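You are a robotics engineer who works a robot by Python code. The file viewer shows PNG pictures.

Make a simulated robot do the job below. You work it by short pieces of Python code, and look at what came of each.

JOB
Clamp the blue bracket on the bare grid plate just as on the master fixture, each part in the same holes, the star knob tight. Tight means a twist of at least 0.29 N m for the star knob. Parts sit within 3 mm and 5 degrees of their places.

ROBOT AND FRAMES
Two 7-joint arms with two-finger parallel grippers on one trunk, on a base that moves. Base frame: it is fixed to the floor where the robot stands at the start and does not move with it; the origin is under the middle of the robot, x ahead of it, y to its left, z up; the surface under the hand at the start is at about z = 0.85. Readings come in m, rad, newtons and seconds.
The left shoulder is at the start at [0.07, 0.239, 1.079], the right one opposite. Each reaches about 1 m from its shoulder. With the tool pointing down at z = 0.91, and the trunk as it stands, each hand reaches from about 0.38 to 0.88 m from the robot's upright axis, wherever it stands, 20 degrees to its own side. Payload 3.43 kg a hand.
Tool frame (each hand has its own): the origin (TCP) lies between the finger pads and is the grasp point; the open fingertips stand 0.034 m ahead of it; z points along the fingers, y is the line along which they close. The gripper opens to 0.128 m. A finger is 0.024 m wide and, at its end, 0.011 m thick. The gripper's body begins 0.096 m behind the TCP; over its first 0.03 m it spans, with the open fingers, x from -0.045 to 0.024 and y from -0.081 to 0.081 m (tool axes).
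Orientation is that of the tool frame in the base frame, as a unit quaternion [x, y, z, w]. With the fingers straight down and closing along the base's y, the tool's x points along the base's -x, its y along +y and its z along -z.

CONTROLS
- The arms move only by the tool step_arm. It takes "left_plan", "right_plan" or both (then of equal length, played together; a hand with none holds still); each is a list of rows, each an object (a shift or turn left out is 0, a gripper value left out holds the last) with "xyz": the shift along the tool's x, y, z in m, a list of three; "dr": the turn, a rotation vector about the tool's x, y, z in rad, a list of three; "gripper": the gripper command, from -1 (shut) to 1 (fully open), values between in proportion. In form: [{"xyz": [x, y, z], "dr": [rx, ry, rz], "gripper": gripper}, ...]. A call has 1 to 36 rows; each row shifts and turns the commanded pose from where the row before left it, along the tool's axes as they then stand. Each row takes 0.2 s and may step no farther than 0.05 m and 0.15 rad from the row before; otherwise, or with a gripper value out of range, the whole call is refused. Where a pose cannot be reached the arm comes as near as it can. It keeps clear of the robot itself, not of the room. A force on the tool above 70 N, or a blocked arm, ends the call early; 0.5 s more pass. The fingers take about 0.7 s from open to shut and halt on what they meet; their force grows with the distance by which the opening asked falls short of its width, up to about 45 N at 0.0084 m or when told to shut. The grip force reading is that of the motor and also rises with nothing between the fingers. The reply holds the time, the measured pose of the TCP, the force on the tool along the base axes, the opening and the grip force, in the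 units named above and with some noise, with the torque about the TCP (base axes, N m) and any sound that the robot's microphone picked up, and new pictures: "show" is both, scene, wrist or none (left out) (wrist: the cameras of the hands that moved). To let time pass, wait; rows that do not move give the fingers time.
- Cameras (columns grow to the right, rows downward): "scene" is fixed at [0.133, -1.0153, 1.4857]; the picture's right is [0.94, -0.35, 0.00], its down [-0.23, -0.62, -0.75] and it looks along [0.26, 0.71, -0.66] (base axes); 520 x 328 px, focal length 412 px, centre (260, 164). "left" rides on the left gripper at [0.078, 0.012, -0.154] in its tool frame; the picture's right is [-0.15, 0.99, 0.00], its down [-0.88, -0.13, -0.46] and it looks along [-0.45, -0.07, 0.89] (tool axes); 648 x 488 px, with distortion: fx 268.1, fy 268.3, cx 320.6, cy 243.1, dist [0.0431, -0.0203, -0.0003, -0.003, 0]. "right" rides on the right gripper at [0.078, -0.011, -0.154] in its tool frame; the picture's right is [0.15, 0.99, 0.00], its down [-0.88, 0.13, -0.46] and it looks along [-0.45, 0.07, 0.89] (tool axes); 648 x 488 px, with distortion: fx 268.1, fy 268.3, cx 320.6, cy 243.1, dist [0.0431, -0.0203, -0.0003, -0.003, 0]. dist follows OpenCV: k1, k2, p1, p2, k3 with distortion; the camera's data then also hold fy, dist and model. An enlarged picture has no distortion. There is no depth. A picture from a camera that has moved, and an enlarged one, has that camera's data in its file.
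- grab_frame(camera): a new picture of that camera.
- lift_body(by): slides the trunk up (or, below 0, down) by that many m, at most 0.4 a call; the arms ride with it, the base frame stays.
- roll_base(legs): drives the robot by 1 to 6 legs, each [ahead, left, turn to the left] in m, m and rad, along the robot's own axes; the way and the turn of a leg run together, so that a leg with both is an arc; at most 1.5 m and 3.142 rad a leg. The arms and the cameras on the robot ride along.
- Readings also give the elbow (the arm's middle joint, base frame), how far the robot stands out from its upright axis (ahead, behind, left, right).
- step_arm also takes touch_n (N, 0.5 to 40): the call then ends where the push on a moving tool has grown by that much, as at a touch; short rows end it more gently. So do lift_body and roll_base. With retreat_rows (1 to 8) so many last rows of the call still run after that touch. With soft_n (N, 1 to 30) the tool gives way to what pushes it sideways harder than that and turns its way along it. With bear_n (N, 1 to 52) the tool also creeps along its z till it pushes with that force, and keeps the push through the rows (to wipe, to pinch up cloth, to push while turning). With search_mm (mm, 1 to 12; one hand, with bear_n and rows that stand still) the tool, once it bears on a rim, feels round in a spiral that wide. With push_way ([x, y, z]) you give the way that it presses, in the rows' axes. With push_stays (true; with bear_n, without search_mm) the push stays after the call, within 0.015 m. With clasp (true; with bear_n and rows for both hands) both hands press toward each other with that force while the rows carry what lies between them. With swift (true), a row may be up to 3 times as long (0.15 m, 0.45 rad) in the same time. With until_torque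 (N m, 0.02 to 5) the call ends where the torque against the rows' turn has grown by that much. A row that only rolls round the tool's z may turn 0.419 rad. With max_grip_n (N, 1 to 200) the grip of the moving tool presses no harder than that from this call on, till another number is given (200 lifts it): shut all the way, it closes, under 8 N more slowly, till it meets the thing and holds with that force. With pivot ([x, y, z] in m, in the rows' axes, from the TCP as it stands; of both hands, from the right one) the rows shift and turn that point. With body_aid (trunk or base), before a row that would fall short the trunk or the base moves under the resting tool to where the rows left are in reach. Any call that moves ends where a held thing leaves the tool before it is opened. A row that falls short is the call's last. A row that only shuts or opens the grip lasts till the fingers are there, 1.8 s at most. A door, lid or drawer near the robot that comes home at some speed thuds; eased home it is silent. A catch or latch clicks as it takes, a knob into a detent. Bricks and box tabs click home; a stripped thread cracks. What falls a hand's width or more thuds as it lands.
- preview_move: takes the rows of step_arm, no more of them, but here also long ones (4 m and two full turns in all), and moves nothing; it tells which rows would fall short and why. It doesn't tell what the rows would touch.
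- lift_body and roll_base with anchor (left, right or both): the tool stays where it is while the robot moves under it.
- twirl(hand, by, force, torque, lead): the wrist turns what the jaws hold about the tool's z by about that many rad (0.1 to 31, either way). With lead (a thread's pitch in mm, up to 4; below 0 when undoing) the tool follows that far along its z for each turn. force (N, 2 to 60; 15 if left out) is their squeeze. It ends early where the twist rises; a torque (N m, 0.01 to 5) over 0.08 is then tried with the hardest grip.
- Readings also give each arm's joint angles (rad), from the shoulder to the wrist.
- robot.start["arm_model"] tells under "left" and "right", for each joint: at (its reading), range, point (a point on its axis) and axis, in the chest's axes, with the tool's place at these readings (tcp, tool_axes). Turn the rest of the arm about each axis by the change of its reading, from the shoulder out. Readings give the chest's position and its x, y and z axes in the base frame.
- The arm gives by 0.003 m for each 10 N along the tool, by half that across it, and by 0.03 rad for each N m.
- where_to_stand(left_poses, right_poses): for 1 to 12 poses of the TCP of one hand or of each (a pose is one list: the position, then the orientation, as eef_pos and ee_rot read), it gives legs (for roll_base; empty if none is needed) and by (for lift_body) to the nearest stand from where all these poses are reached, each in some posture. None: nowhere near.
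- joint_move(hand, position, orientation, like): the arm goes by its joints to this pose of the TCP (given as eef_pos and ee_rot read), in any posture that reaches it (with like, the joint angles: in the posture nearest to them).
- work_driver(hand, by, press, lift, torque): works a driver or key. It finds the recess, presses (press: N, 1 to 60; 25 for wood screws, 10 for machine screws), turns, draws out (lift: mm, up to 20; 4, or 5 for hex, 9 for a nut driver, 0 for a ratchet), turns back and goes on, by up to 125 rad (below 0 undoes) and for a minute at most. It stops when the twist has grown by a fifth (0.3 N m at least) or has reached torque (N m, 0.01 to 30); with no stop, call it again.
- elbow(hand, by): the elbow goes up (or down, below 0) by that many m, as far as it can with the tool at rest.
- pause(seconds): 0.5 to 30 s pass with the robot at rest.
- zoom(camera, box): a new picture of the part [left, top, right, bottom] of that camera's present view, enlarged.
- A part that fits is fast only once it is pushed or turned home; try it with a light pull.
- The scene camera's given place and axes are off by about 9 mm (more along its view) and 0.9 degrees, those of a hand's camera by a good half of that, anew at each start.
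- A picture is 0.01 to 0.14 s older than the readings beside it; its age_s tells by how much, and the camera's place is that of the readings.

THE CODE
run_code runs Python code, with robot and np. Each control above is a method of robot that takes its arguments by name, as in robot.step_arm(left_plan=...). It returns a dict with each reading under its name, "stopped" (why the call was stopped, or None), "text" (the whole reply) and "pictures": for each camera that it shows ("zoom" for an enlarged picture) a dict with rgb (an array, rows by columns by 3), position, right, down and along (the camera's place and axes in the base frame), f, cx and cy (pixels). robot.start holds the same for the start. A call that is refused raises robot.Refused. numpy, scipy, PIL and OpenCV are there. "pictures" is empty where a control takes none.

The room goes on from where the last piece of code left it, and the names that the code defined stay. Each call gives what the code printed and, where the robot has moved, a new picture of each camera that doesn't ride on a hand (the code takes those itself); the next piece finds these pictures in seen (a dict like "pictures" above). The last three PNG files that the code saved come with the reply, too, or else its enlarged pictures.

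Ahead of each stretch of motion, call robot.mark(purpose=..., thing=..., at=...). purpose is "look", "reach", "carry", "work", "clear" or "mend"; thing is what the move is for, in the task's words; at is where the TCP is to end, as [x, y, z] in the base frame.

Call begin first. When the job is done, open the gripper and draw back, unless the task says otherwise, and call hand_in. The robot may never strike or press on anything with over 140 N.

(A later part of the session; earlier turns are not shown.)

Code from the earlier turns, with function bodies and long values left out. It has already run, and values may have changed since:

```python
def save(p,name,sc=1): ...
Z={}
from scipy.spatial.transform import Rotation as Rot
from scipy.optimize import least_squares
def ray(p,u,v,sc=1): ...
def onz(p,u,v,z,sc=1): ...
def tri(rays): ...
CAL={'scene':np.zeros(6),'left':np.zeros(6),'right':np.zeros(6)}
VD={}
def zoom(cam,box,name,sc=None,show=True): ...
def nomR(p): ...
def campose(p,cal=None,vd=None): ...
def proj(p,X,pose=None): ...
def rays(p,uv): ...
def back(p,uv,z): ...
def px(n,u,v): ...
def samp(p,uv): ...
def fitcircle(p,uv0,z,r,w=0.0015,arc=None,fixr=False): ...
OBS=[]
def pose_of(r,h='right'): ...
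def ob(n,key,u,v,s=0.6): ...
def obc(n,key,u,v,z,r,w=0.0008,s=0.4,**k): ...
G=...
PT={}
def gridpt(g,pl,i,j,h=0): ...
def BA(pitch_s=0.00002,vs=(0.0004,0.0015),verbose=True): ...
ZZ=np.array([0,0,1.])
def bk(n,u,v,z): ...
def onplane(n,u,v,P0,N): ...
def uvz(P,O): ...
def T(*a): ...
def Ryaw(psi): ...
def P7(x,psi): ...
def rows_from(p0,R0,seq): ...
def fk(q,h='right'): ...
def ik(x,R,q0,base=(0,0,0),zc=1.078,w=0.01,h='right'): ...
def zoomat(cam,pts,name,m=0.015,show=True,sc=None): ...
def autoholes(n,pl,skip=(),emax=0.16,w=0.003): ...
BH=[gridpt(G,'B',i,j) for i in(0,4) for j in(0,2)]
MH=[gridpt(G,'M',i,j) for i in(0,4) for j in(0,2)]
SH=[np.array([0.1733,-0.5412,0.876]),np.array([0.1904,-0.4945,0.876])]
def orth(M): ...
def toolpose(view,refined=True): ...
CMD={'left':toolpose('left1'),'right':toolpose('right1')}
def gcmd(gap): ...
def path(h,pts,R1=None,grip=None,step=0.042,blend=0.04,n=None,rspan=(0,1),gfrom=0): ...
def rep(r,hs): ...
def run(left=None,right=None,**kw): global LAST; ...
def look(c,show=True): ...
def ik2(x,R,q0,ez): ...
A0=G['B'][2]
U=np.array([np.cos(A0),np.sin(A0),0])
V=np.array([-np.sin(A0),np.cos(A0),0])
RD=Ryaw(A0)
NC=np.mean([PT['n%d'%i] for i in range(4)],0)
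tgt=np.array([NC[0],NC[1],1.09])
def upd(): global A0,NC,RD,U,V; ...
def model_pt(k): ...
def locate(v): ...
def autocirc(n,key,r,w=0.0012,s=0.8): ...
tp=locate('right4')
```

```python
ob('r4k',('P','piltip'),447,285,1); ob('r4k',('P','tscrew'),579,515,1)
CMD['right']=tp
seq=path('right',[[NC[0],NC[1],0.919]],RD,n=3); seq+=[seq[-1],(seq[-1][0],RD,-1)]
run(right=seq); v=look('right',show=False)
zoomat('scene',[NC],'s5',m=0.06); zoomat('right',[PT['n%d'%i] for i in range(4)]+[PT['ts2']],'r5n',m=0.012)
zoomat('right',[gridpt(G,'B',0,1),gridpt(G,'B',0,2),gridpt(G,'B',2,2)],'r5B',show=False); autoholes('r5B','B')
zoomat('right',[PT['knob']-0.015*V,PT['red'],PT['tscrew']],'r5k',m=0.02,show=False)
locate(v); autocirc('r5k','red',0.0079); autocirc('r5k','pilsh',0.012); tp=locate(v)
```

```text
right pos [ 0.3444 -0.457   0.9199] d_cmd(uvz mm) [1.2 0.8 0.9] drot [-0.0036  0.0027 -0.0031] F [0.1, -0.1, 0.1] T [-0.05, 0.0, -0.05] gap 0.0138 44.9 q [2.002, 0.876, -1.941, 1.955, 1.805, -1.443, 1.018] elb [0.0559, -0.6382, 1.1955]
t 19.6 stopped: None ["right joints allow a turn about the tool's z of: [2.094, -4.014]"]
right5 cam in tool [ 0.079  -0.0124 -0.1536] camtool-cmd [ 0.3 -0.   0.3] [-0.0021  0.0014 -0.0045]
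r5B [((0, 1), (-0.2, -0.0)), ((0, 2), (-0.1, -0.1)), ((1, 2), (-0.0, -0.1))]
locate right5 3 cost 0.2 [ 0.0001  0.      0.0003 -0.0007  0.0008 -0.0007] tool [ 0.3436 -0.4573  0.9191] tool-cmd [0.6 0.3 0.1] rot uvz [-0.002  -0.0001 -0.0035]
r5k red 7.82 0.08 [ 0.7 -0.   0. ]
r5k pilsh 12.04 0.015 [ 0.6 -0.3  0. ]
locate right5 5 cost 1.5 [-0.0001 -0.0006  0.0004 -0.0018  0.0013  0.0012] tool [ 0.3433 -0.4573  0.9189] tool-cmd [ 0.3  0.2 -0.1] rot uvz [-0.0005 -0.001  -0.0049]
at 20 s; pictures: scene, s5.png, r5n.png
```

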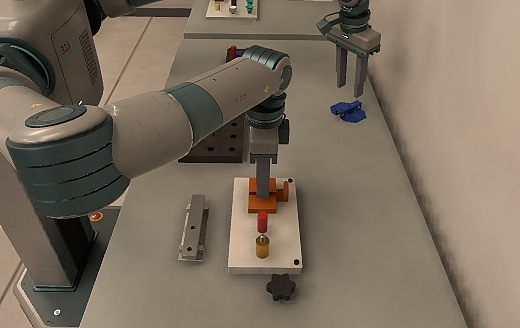

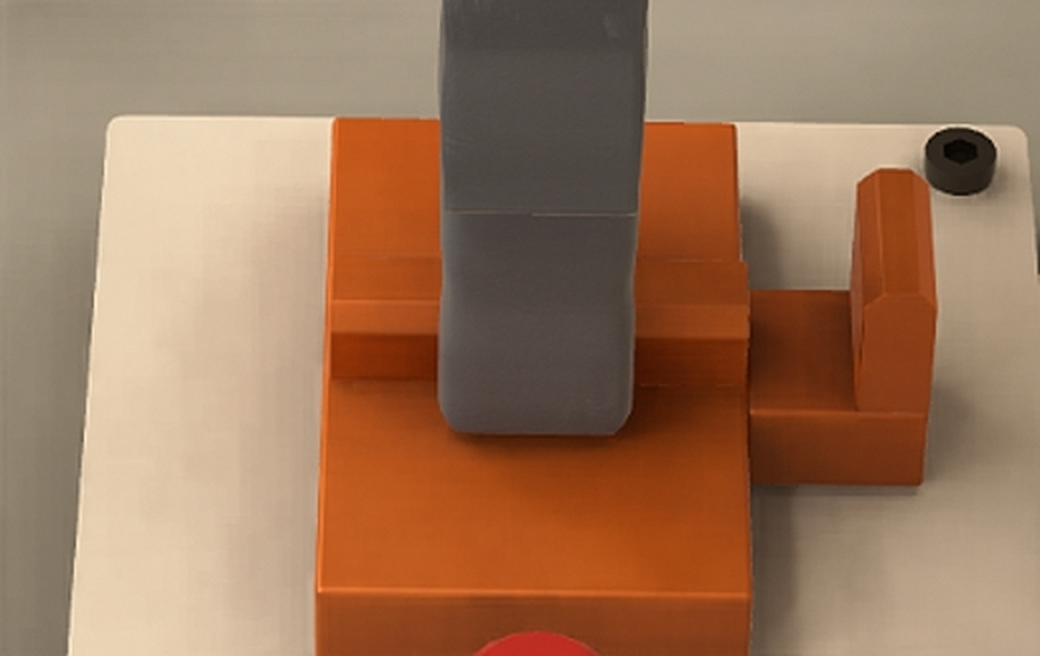

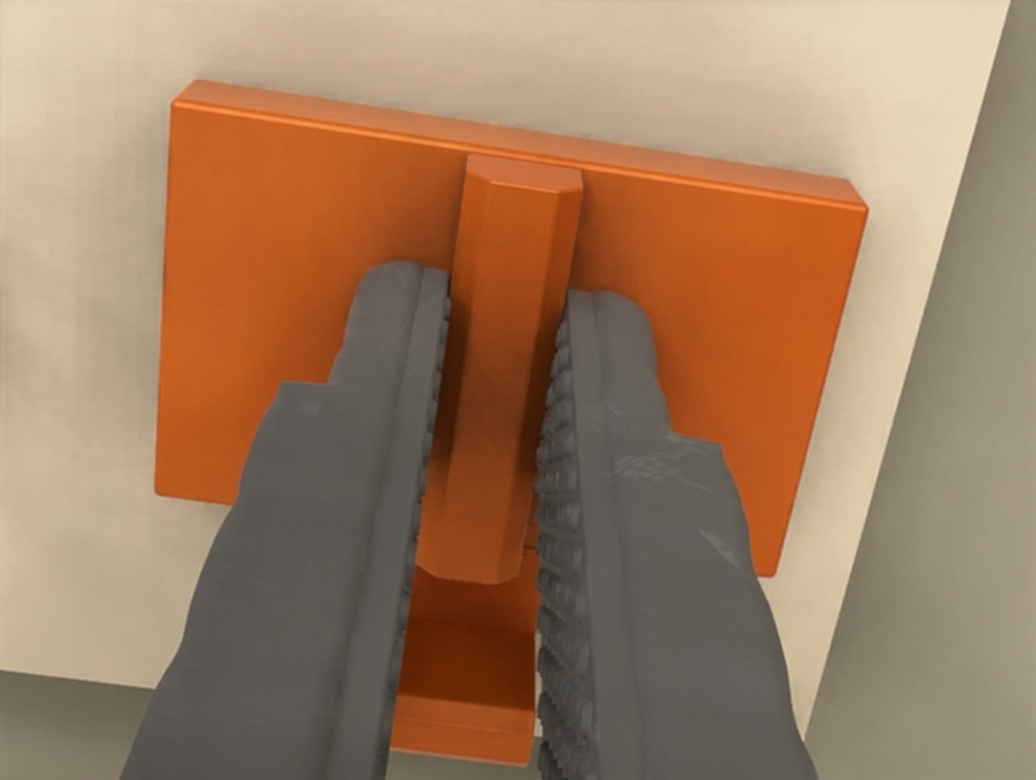

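```python
NT=gridpt(G,'B',2.5,1); print(NT)
def carry(h,tgt,ztop,R1=None,slow=(0.003,0.009,0.018,0.03),grip=None,blend=0.05,rspan=(0.05,0.9),gfrom=0):
    p0,R0=CMD[h]; seq=[(p0+ZZ*s,R0,None) for s in slow]; keep=CMD[h]; CMD[h]=seq[-1][:2]
    seq+=path(h,[[p0[0],p0[1],ztop],[tgt[0],tgt[1],ztop],tgt],R1,grip,blend=blend,rspan=rspan,gfrom=gfrom); CMD[h]=keep; return seq
tgt=np.array([NT[0],NT[1],0.951])
seq=carry('right',tgt,1.025); print(len(seq),robot.preview_move(right_plan=rows_from(*CMD['right'],seq))['text'])
robot.mark(purpose='carry',thing='orange nest',at=[NT[0],NT[1],0.921])
run(right=seq); v=look('right')
zoomat('scene',[NC],'s6',m=0.06)
zoomat('right',[gridpt(G,'B',1,0),gridpt(G,'B',4,0),gridpt(G,'B',1,2),gridpt(G,'B',4,2)],'r6B'); autoholes('r6B','B',skip=[(2,1),(3,1),(2,2),(3,2)]); tp=locate(v)
```

```text
[ 0.3258 -0.1533  0.8723]
16 every row is in reach
right pos [ 0.328  -0.1536  0.9531] d_cmd(uvz mm) [2.1 0.5 2.1] drot [-0.0032  0.0046 -0.0031] F [-0.1, 1.0, -2.4] T [0.05, 0.02, -0.02] gap 0.0138 44.9 q [2.112, 0.278, -1.84, 2.094, 1.984, -1.243, 1.681] elb [0.2164, -0.4566, 1.2891]
t 23.8 stopped: None ["right joints allow a turn about the tool's z of: [2.094, -4.887]"]
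right6 cam in tool [ 0.0785 -0.0116 -0.1528] camtool-cmd [1.8 0.5 0.7] [-0.002   0.003  -0.0029]
r6B [((1, 0), (-1.0, 0.1)), ((1, 2), (-1.6, 0.3)), ((2, 0), (-0.8, -0.1)), ((4, 0), (-1.0, -0.7)), ((4, 1), (-1.3, -0.7)), ((4, 2), (-1.6, -0.7))]
locate right6 6 cost 2.9 [ 0.0002  0.0009 -0.001  -0.002  -0.0007  0.0004] tool [ 0.3284 -0.1535  0.9531] tool-cmd [2.5 0.7 2.1] rot uvz [-0.003   0.0001 -0.0035]
at 24 s; pictures: scene, right.png, s6.png, r6B.png
```

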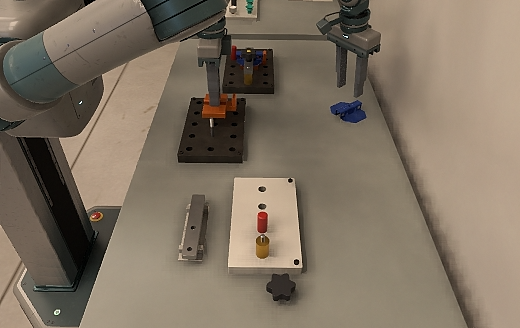

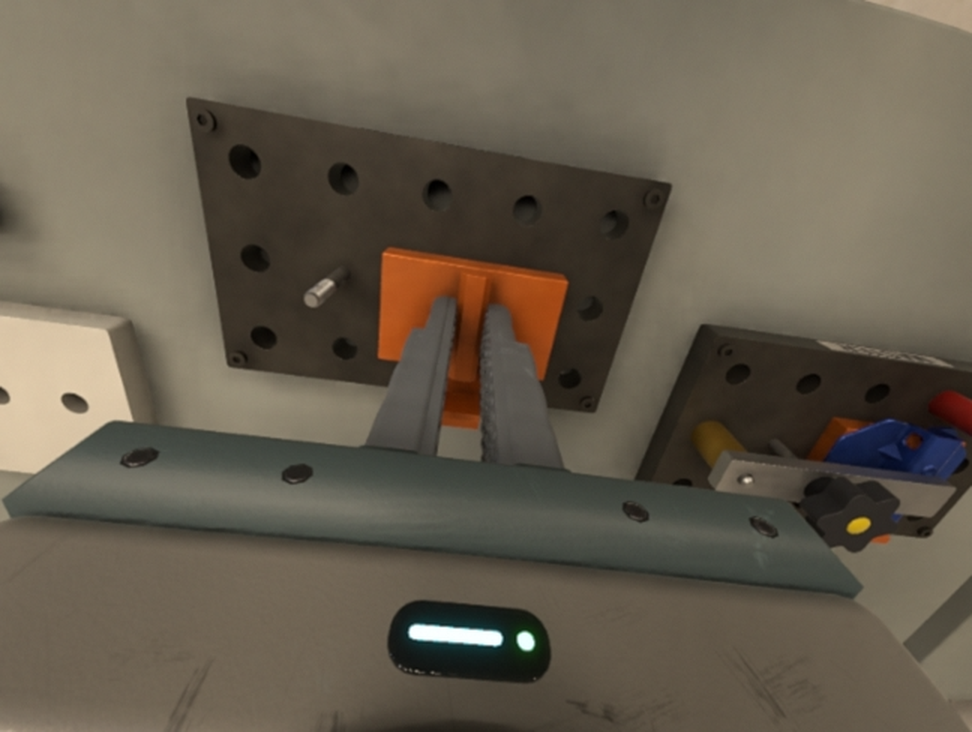

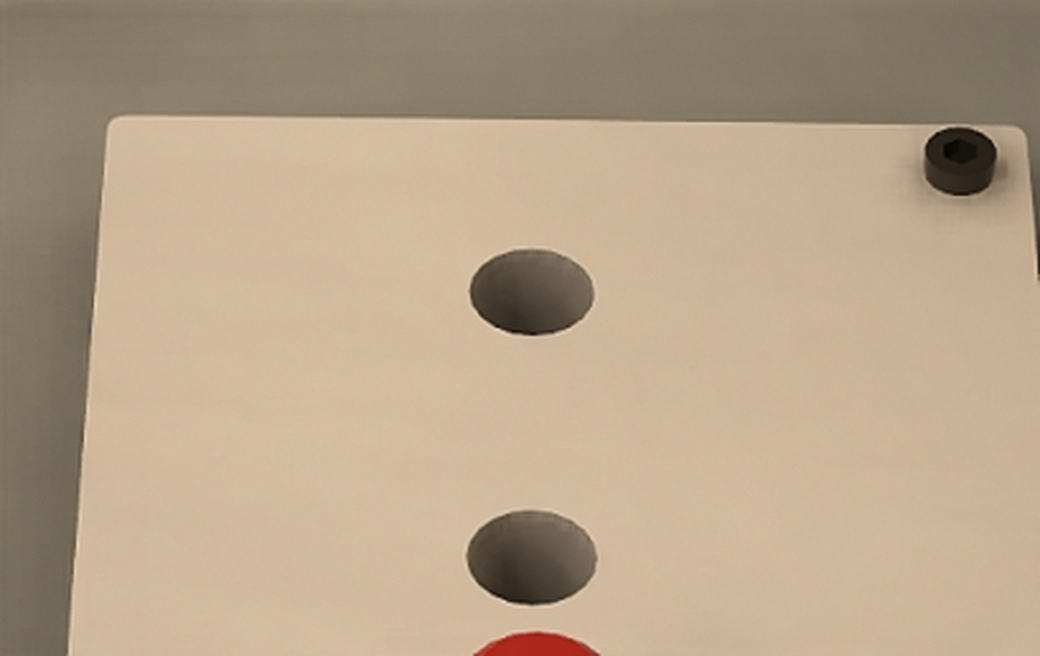

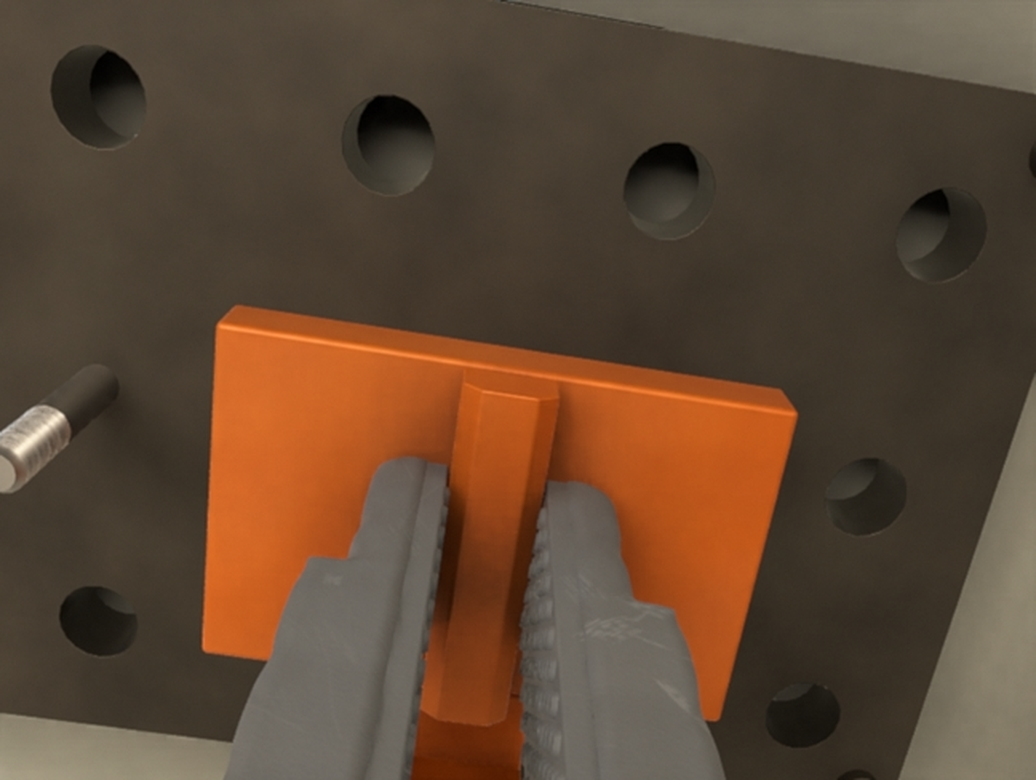

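```python
for q in [(532,291),(532,556)]:
    u,r,e,c=fitcircle(Z['s6'],px('s6',*q),0.8703,0.008); print(r,e,uvz(c,NC))
zoomat('right',BH,'r6B2',show=False); autoholes('r6B2','B',skip=[(2,1),(3,1),(2,2),(3,2)],w=0.0012); 
zoomat('right',MH,'r6M'); autoholes('r6M','M',skip=[(i,j) for i in range(5) for j in (1,2)]+[(3,0),(4,0)],w=0.002); tp=locate(v)
zoomat('scene',[NT+0.02*ZZ],'s6b',m=0.06)
zoom('right',[550,210,648,260],'lab')
zt=tp[0][2]-0.0352
C=[bk('r6B',*q,zt) for q in[(216,324),(202,652),(719,722),(799,416)]]; print([uvz(c,NT) for c in C],uvz(np.mean(C,0),NT))
C5=[bk('r5n',*q,NC[2]) for q in[(171,104),(154,494),(775,578),(869,208)]]; print([uvz(c,NC) for c in C5],uvz(np.mean(C5,0),NC))
```

```text
0.00851604237350238 0.020376945421804953 [ -0.2  24.7 -13.4]
0.008518291756486692 0.030120534794358608 [ -0.2 -25.3 -13.4]
r6B2 [((0, 0), (-0.0, 0.0)), ((0, 1), (-0.0, 0.0)), ((0, 2), (0.0, 0.1)), ((1, 0), (-0.1, -0.1)), ((1, 2), (0.0, 0.0)), ((4, 0), (0.0, -0.0)), ((4, 1), (-0.0, -0.0)), ((4, 2), (0.1, 0.0))]
r6M [((0, 0), (-0.1, -0.0)), ((1, 0), (-0.0, -0.0)), ((2, 0), (-0.1, 0.0))]
locate right6 17 cost 4.1 [ 0.0003  0.001  -0.001  -0.0018 -0.0008  0.0005] tool [ 0.3284 -0.1535  0.9532] tool-cmd [2.5 0.7 2.2] rot uvz [-0.0031  0.0002 -0.0037]
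[array([-25.5, -44.2,  45.6]), array([ 29.8, -44.2,  45.6]), array([30.1, 45.4, 45.6]), array([-25. ,  45.8,  45.6])] [ 2.3  0.7 45.6]
[array([-27.5, -44.5,   0. ]), array([ 27.2, -44.6,   0. ]), array([27.7, 44.9,  0. ]), array([-27.5,  44.9,   0. ])] [-0.   0.2  0. ]
at 24 s; pictures: r6M.png, s6b.png, lab.png
```

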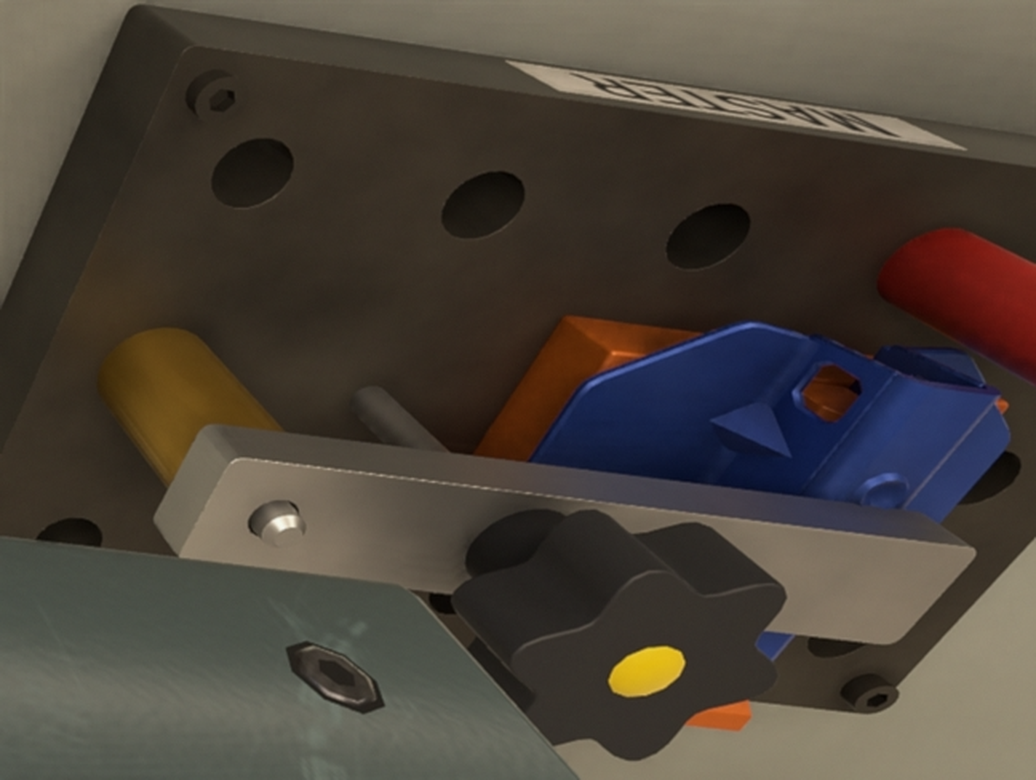

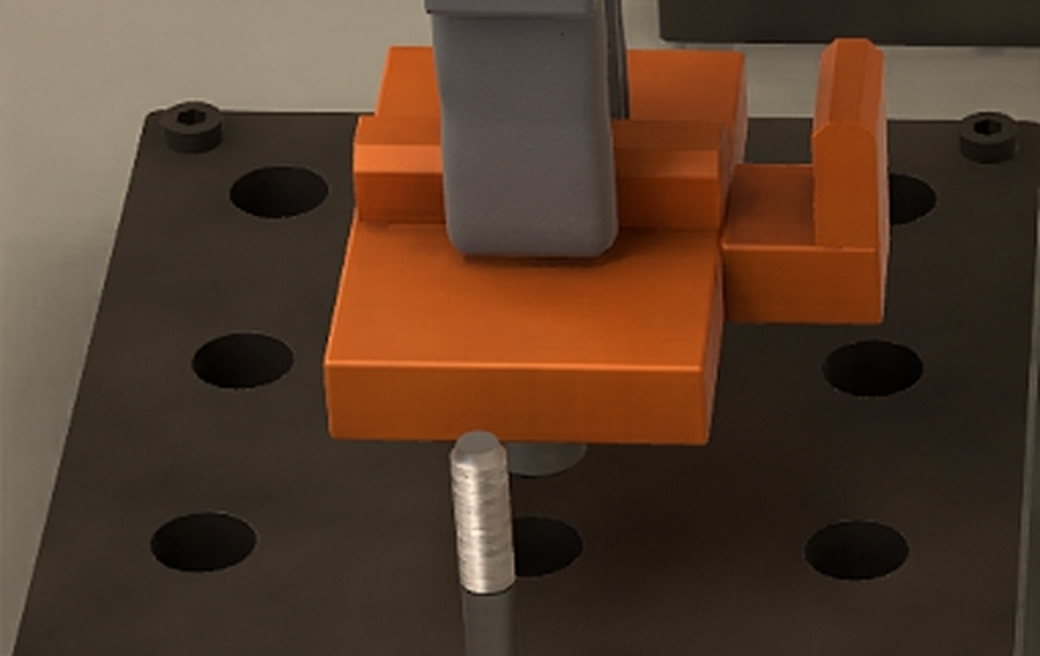

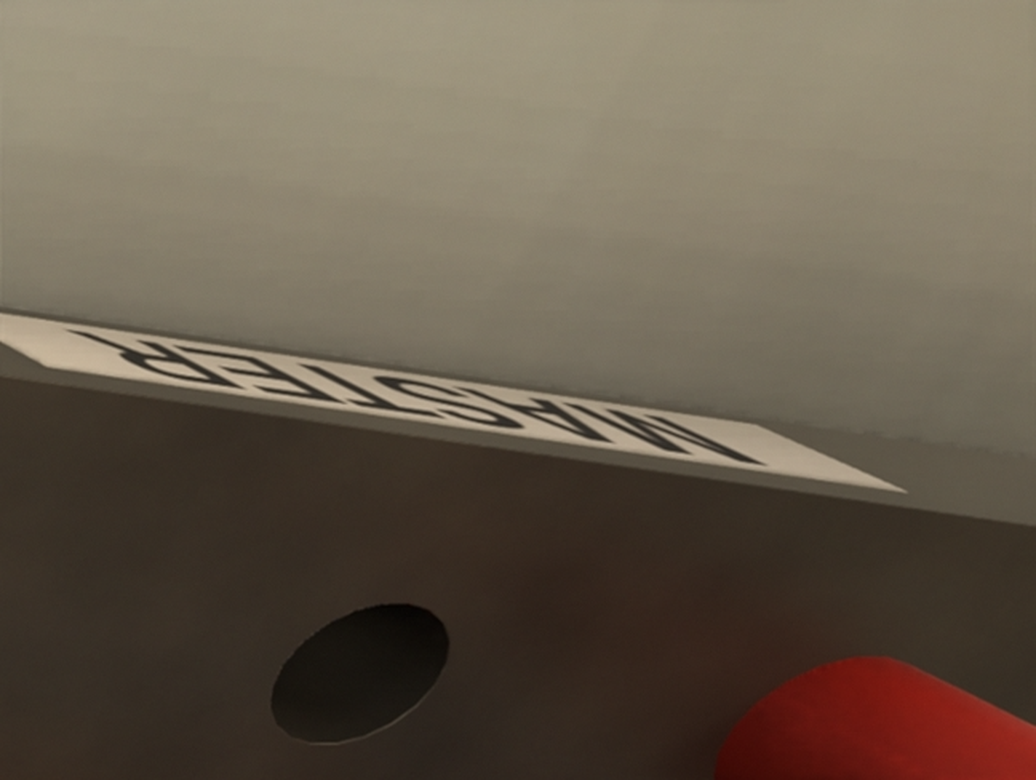

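```python
print([uvz(T(('s6b',*a),('r6B',*b))[0],NT) for a,b in [((325,362),(216,324)),((708,367),(202,652)),((745,52),(719,722)),((389,46),(799,416))]])
CMD['right']=tp
t=NT+0.0002*U+0.0001*V
seq=[(np.array([t[0],t[1],z]),RD,None) for z in (0.949,0.944,0.94,0.936,0.932,0.928,0.924,0.921,0.919,0.917)]
run(right=seq,touch_n=12); v=look('right',show=False)
zoomat('right',BH,'r7B'); autoholes('r7B','B',skip=[(2,1),(3,1),(2,2),(3,2)],w=0.002); tp=locate(v)
zoomat('scene',[NT+0.02*ZZ],'s7b',m=0.06)
```

```text
[array([-25.5, -44.1,  45.8]), array([ 30.3, -44.2,  45.5]), array([30.4, 45.6, 45.1]), array([-25.2,  45.7,  45.5])]
right pos [ 0.3251 -0.1532  0.9204] d_cmd(uvz mm) [-0.9 -0.2  3.4] drot [-0.0036  0.0027 -0.0031] F [-0.3, -0.6, -4.2] T [0.02, 0.05, 0.02] gap 0.0138 45.1 q [2.066, 0.267, -1.874, 2.124, 1.911, -1.203, 1.724] elb [0.2286, -0.4529, 1.2704]
t 26.6 stopped: stopped in row 10 (right hand): the force on the tool changed by as much as was asked; the commanded pose now lies on the row's line, as far along as the tool got ["right joints allow a turn about the tool's z of: [2.094, -4.712]", "stopped in row 10 (right hand): the force on the tool changed by as much as was asked; the commanded pose now lies on the row's line, as far along as the tool got"]
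right7 cam in tool [ 0.0781 -0.0116 -0.1544] camtool-cmd [-0.8 -0.3  3.6] [-0.0034  0.0009 -0.003 ]
r7B [((0, 0), (-1.0, 0.1)), ((0, 1), (-1.2, 0.2)), ((0, 2), (-1.3, 0.2)), ((1, 0), (-1.1, -0.1)), ((1, 2), (-1.3, 0.0)), ((2, 0), (-0.9, -0.2)), ((3, 0), (-0.9, -0.3)), ((4, 0), (-1.2, -0.6)), ((4, 1), (-1.3, -0.5)), ((4, 2), (-1.4, -0.5))]
locate right7 10 cost 4.6 [ 0.0001  0.001  -0.0002 -0.0009 -0.0002  0.0006] tool [ 0.3261 -0.1534  0.9213] tool-cmd [ 0.1 -0.   4.3] rot uvz [-0.0033 -0.0012 -0.0036]
at 27 s; pictures: scene, r7B.png, s7b.png
```

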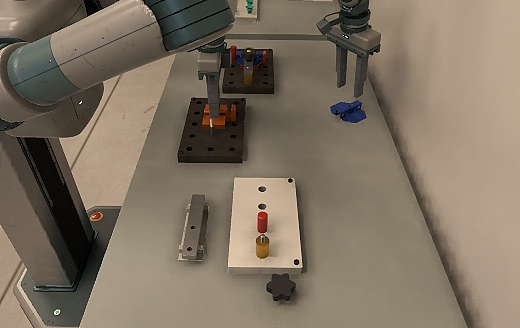

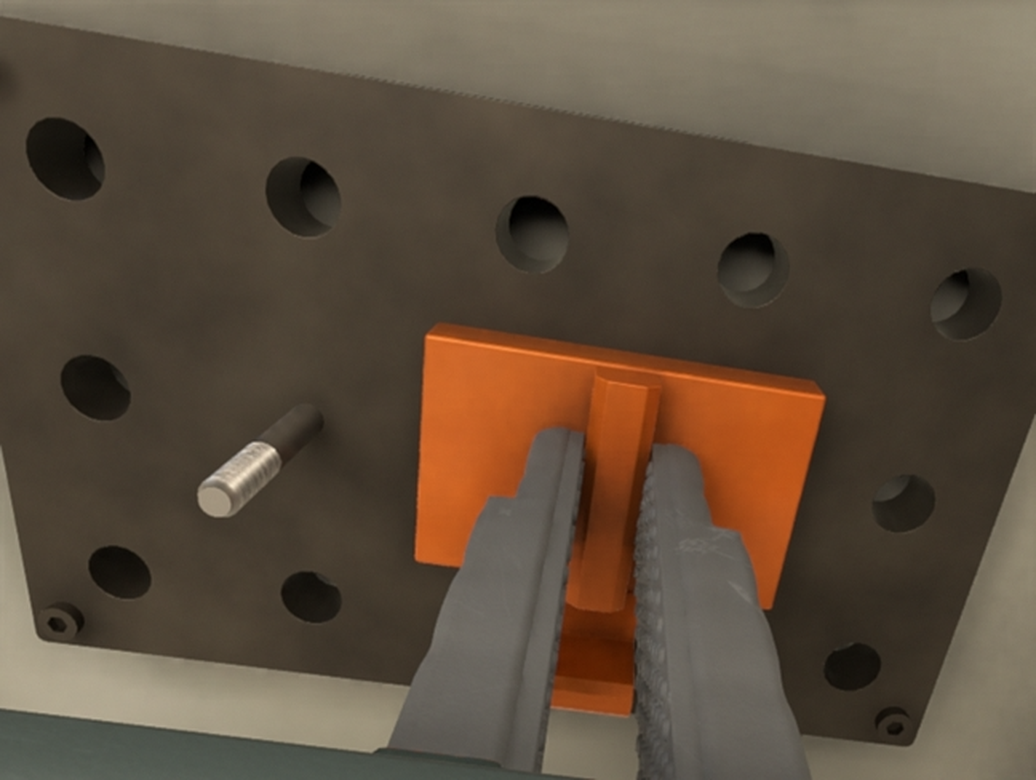

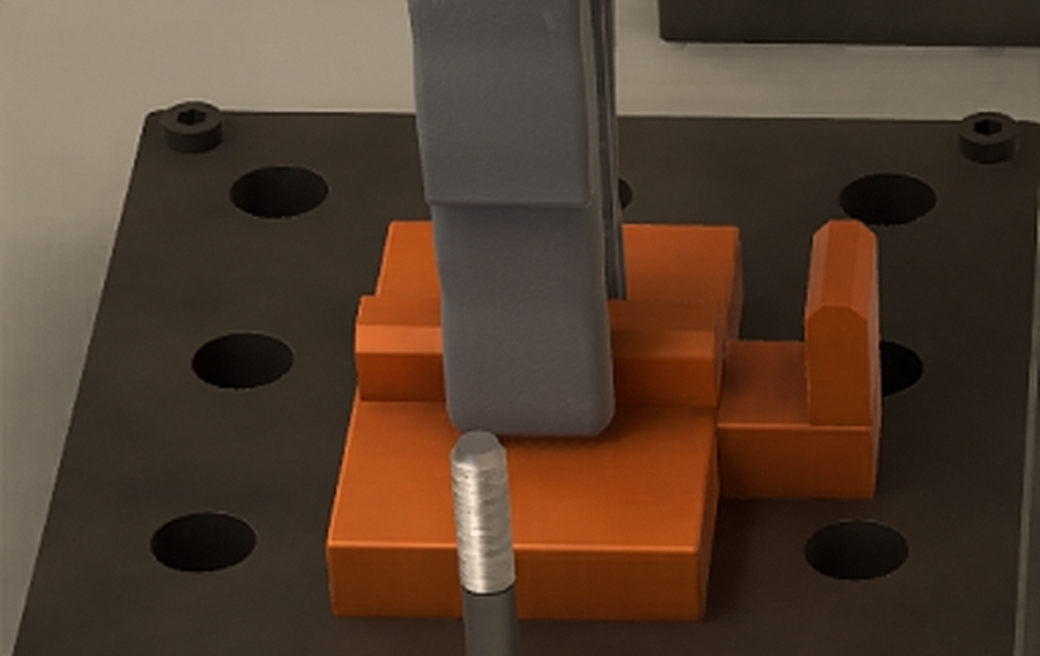

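```python
print([uvz(T(('s7b',*a),('r7B',*b))[0],NT) for a,b in [((327,543),(425,337)),((701,548),(415,560)),((739,227),(772,609)),((390,221),(826,398))]])
MN=gridpt(G,'M',2.5,1)
print(uvz(T(('r6M',609,354),('mR',716,356),('mL',466,325))[0],MN), uvz(bk('r6M',566,316,G['z'][0]),MN), uvz(onplane('r6M',609,354,MN-0.0445*V,V),MN))
print(uvz(onplane('s7b',600,619,NT-0.0447*V,V),NT))
```

```text
[array([-27.5, -44.8,  14. ]), array([ 27.9, -44.9,  13.6]), array([28.1, 45. , 13.2]), array([-27.4,  44.8,  13.8])]
[-27.2 -43.6  12.4] [-27.3 -43.5   0. ] [-26.7 -44.5  13. ]
[ 12.4 -44.7   0.5]
at 27 s; pictures: none, as the robot has not moved
```

```python
for i,q in enumerate([(532,291),(532,556)]):
    u,r,e,c=fitcircle(Z['s6'],px('s6',*q),0.8703,0.0085); PT['th%d'%i]=c; OBS.append(('s6',('P','th%d'%i),u,0.3))
CMD['right']=tp
DR=0.0022*U+0.0005*V+0.0022*ZZ   # drift seen from tray to plate
def release(h,gap,up,thing):
    p0,R0=CMD[h]; robot.mark(purpose='clear',thing=thing,at=(p0+ZZ*up).tolist())
    return run(**{h:[(p0,R0,gcmd(gap))]+[(p0+ZZ*up*s,R0,None) for s in(0.2,0.6,1)]})
release('right',0.04,0.045,'orange nest')
X=PT['red']; tgt=np.array([X[0],X[1],0.956])+DR; p0=CMD['right'][0]
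robot.mark(purpose='reach',thing='red pin',at=[X[0],X[1],0.921])
run(right=path('right',[[p0[0],p0[1],0.995],[tgt[0],tgt[1],0.995],tgt],RD)); v=look('right')
def trayloc(v,red=True,pil=True):
    n=v+'t'; zoomat('right',[PT['th0'],PT['th1']],n,m=0.02,show=False)
    for k in('th0','th1'): autocirc(n,k,0.0085,w=0.003)
    locate(v)
    if red or pil: n=v+'k'; zoomat('right',[PT['red'],PT['pilsh']],n,m=0.022)
    if red: autocirc(n,'red',0.0079)
    if pil: autocirc(n,'pilsh',0.012)
    n=v+'B'; zoomat('right',[gridpt(G,'B',0,1),gridpt(G,'B',0,2)],n,m=0.03,show=False); autoholes(n,'B')
    return locate(v)
tp=trayloc(v)
```

```text
right pos [ 0.3258 -0.1533  0.9662] d_cmd(uvz mm) [-0.3 -0.1 -0.1] drot [0.0003 0.0047 0.0005] F [-0.3, -0.7, 0.6] T [-0.03, 0.0, 0.0] gap 0.0398 0.1 q [2.119, 0.288, -1.81, 2.089, 2.005, -1.271, 1.676] elb [0.2106, -0.4581, 1.2958]
t 28.2 stopped: None ["right joints allow a turn about the tool's z of: [2.094, -4.887]"]
right pos [ 0.3175 -0.5384  0.956 ] d_cmd(uvz mm) [ 1.8 -0.1 -2.2] drot [0.0066 0.0029 0.0047] F [0.3, 0.7, 0.3] T [0.0, -0.01, 0.0] gap 0.0398 0.1 q [2.065, 1.018, -1.932, 1.868, 1.834, -1.56, 0.796] elb [-0.0039, -0.6569, 1.1925]
t 31.8 stopped: None ["right joints allow a turn about the tool's z of: [2.269, -3.84]"]
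right8 cam in tool [ 0.0794 -0.0114 -0.1539] camtool-cmd [ 0.3  0.  -2.7] [0.0067 0.0037 0.0069]
right8t th0 8.52 0.021 [-0. -0.  0.]
right8t th1 8.51 0.022 [0. 0. 0.]
locate right8 2 cost 0.0 [-0.0001  0.     -0.0002 -0.      0.0001  0.0001] tool [ 0.3161 -0.5378  0.9557] tool-cmd [ 0.2 -0.  -2.5] rot uvz [0.0051 0.0058 0.0068]
right8k red 9.43 0.019 [-0.4 -0.   0. ]
right8k pilsh 12.01 0.013 [ 0.3 -0.3  0. ]
right8B [((0, 1), (-0.2, 0.0)), ((0, 2), (-0.2, -0.0)), ((1, 2), (-0.2, -0.0))]
locate right8 6 cost 1.6 [-0.0003 -0.0005  0.0003 -0.0013  0.0013  0.0013] tool [ 0.316  -0.5378  0.9551] tool-cmd [ 0.2 -0.  -3.1] rot uvz [0.007  0.0047 0.0063]
at 32 s; pictures: scene, right.png, right8k.png
```

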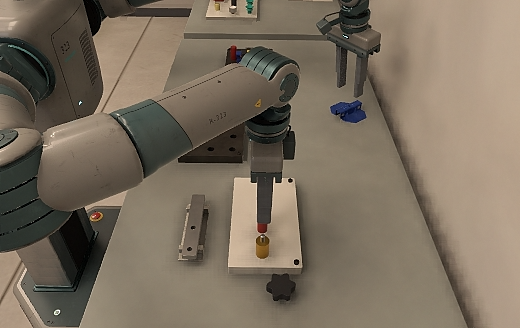

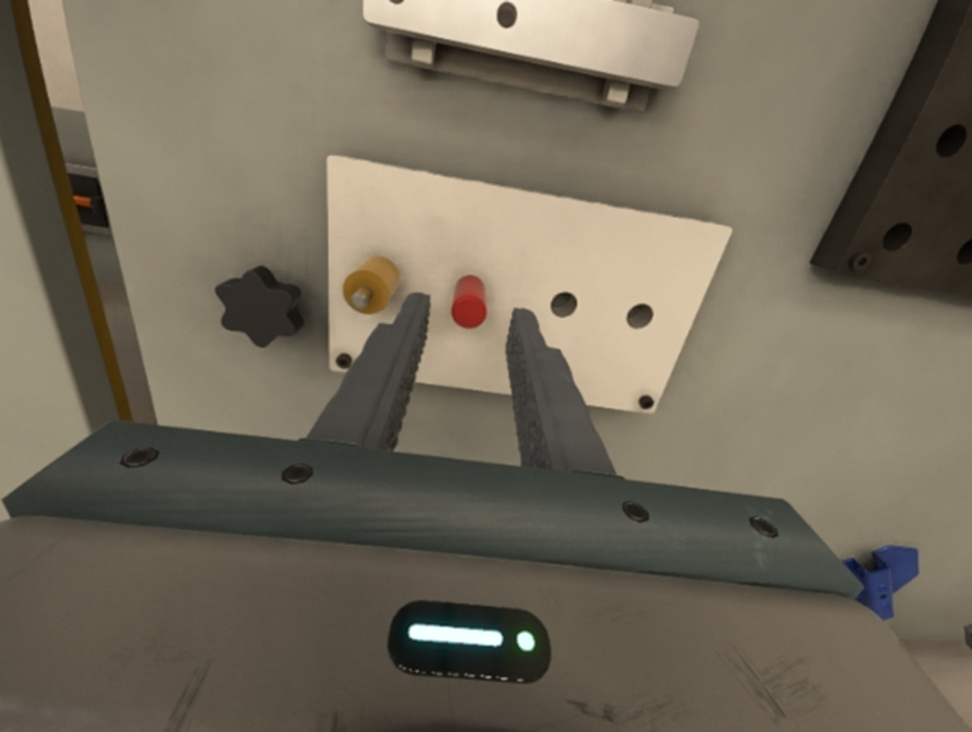

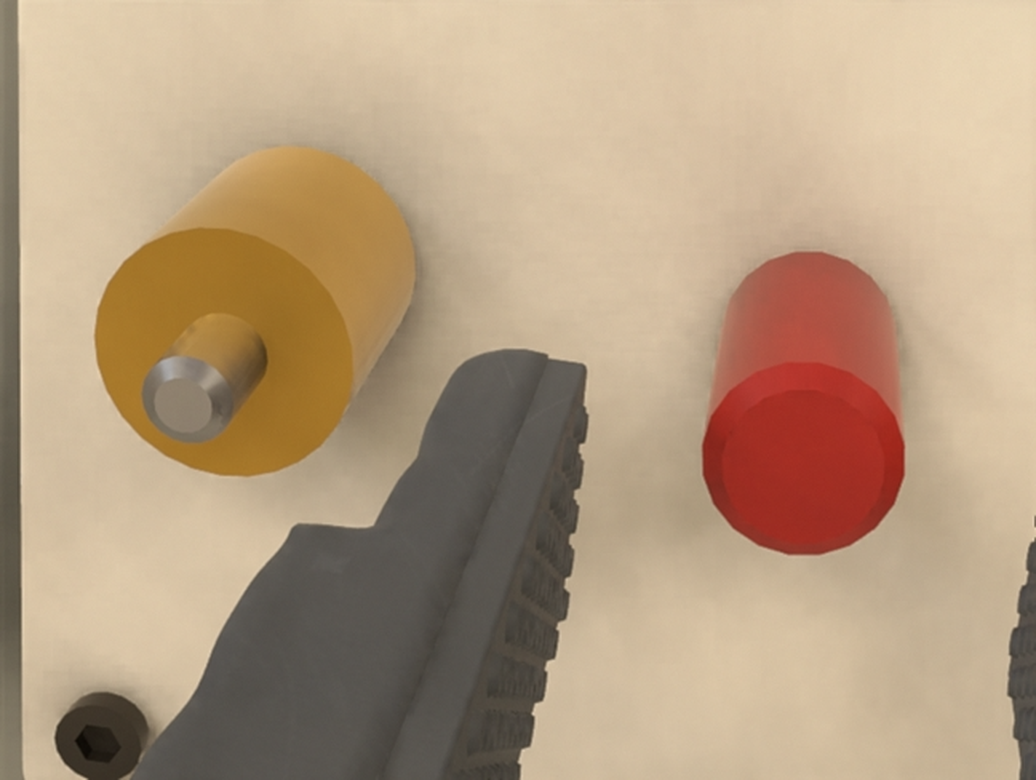

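```python
CMD['right']=tp
X=PT['red']+0.0003*U
seq=path('right',[[X[0],X[1],0.921]],RD,n=3); seq+=[seq[-1],(seq[-1][0],RD,-1)]
run(right=seq); v=look('right',show=False); tp=trayloc(v,red=False,pil=False)
zoomat('right',[PT['red'],PT['red']-0.04*ZZ],'r9k',m=0.022); zoomat('scene',[PT['red']-0.02*ZZ],'s9',m=0.04)
u,r,e,c=fitcircle(Z['r9k'],proj(Z['r9k'],X-0.002*ZZ),X[2]-0.002,0.0095,0.001); print(r,e,uvz(c,X),'in tool',tp[1].T@(c-tp[0]))
```

```text
right pos [ 0.3142 -0.5367  0.921 ] d_cmd(uvz mm) [0.  0.9 0. ] drot [-0.002   0.0003 -0.0031] F [0.5, 0.0, 0.1] T [0.06, 0.02, 0.0] gap 0.0182 44.9 q [2.039, 1.026, -1.979, 1.901, 1.789, -1.494, 0.819] elb [-0.0031, -0.6565, 1.1767]
t 33.5 stopped: None ["right joints allow a turn about the tool's z of: [2.269, -3.84]"]
right9 cam in tool [ 0.0777 -0.0125 -0.1549] camtool-cmd [ 0.1 -0.   0.5] [-0.001   0.0011 -0.0015]
right9t th0 8.53 0.018 [ 0.1 -0.2  0. ]
right9t th1 8.53 0.023 [ 0.1 -0.2  0. ]
locate right9 2 cost 0.0 [ 0.0001 -0.      0.      0.0001  0.0002  0.    ] tool [ 0.314  -0.5374  0.9215] tool-cmd [0.1 0.1 0.5] rot uvz [-0.0011  0.0008 -0.0014]
right9B [((0, 2), (-0.2, -0.1))]
locate right9 3 cost 0.1 [ 0.0002 -0.0001  0.      0.0003  0.0001  0.0009] tool [ 0.314  -0.5374  0.9214] tool-cmd [0.  0.1 0.4] rot uvz [-0.0009  0.001  -0.0023]
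0.00951149623520063 0.028856330811877044 [ 0.   0.1 -2. ] in tool [ 0.     -0.      0.0114]
at 34 s; pictures: scene, r9k.png, s9.png
```

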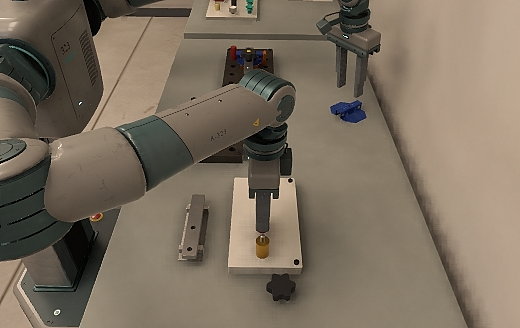

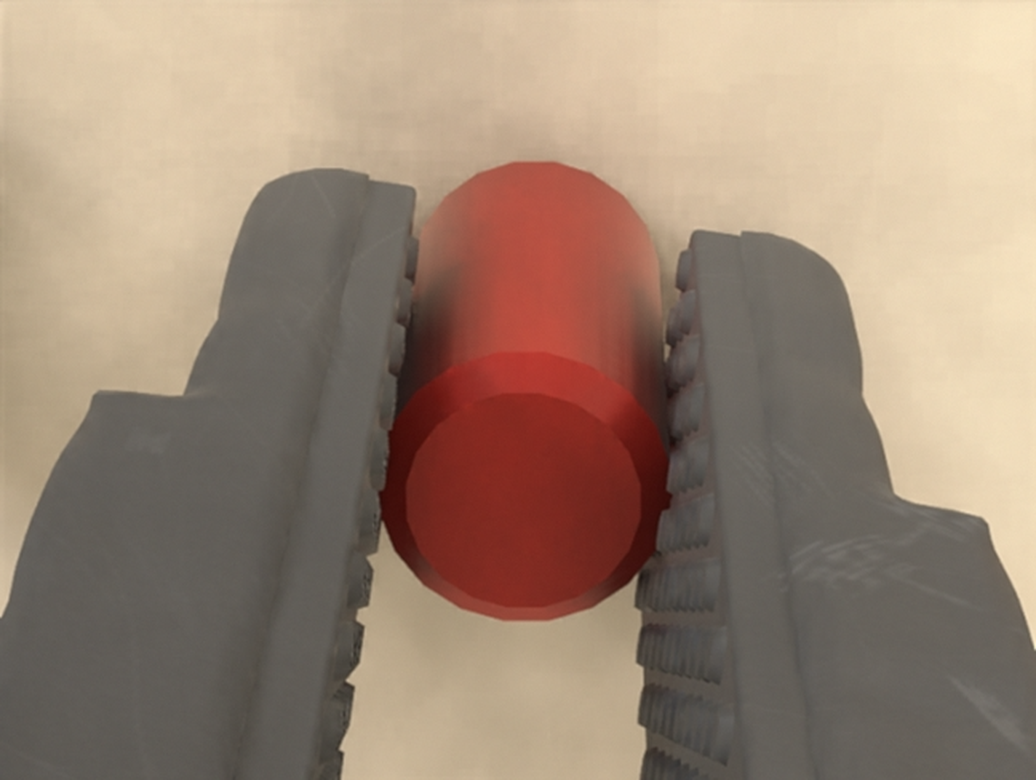

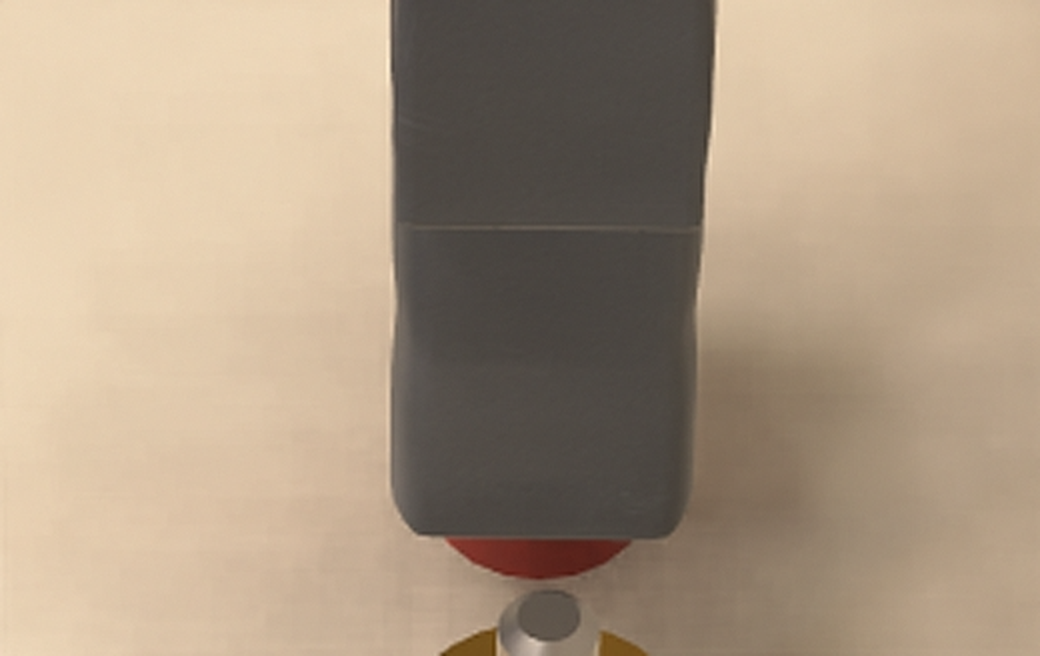

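```python
CMD['right']=tp
RT=gridpt(G,'B',3,0); tgt=np.array([RT[0],RT[1],0.948])-0.002*U
seq=carry('right',tgt,1.015,RD); print(len(seq),robot.preview_move(right_plan=rows_from(*CMD['right'],seq))['text'])
robot.mark(purpose='carry',thing='red pin',at=[RT[0],RT[1],0.9234])
run(right=seq); v=look('right')
def plateloc(v,skip,show=False,w=0.003):
    c=Z[v]['cam']; zoomat(c,BH,v+'B',show=show); k=len(OBS); autoholes(v+'B','B',skip=skip,w=w); locate(v); del OBS[k:]; autoholes(v+'B','B',skip=skip,w=0.001); return locate(v)
tp=plateloc(v,[(2,1),(3,1),(2,2),(3,2),(3,0)])
zoomat('right',[RT,tp[0]-0.01*ZZ],'r10k',m=0.022); zoomat('scene',[RT+0.02*ZZ],'s10',m=0.04)
X=tp[0]+tp[1]@[0,0,0.0114]; u,r,e,c=fitcircle(Z['r10k'],proj(Z['r10k'],X),X[2],0.0095,0.001); print(r,e,uvz(c,RT),'in tool',tp[1].T@(c-tp[0]))
```

```text
19 every row is in reach
right pos [ 0.2864 -0.1131  0.9469] d_cmd(uvz mm) [ 1.2 -0.7 -1.1] drot [-0.002   0.0003 -0.0031] F [0.2, 0.0, -1.5] T [0.0, 0.01, -0.01] gap 0.0182 44.7 q [2.152, 0.19, -1.826, 2.189, 1.991, -1.161, 1.836] elb [0.2251, -0.4213, 1.3099]
t 38.5 stopped: None ["right joints allow a turn about the tool's z of: [1.92, -5.061]"]
right10 cam in tool [ 0.0776 -0.0108 -0.154 ] camtool-cmd [ 1.6  0.1 -1.4] [-0.0012  0.0003 -0.0031]
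right10B [((0, 0), (-0.3, 0.7)), ((0, 1), (-0.4, 0.6)), ((0, 2), (-0.5, 0.5)), ((1, 0), (-0.2, 0.4)), ((1, 2), (-0.4, 0.3)), ((2, 0), (-0.1, 0.3)), ((4, 0), (0.1, 0.1)), ((4, 1), (1.4, -0.6)), ((4, 2), (0.3, 0.4))]
locate right10 9 cost 27.5 [ 0.0007  0.0003 -0.0002  0.0018 -0.0031 -0.0028] tool [ 0.287  -0.1123  0.9468] tool-cmd [ 1.5  0.3 -1.2] rot uvz [-0.0054  0.001  -0.002 ]
right10B [((0, 0), (-0.0, -0.0)), ((0, 1), (0.0, 0.0)), ((0, 2), (0.0, 0.0)), ((1, 0), (-0.0, 0.0)), ((1, 2), (-0.1, 0.1)), ((2, 0), (-0.1, 0.0)), ((4, 0), (-0.1, -0.1))]
locate right10 7 cost 0.8 [ 0.0002  0.0002 -0.0005  0.0006 -0.0011 -0.0018] tool [ 0.2869 -0.1125  0.9471] tool-cmd [ 1.5  0.1 -0.9] rot uvz [-0.0031  0.0002 -0.002 ]
0.009543936093679586 0.026863186990624295 [-0.5 -0.  63.3] in tool [-0.     -0.      0.0114]
at 39 s; pictures: scene, right.png, r10k.png, s10.png
```

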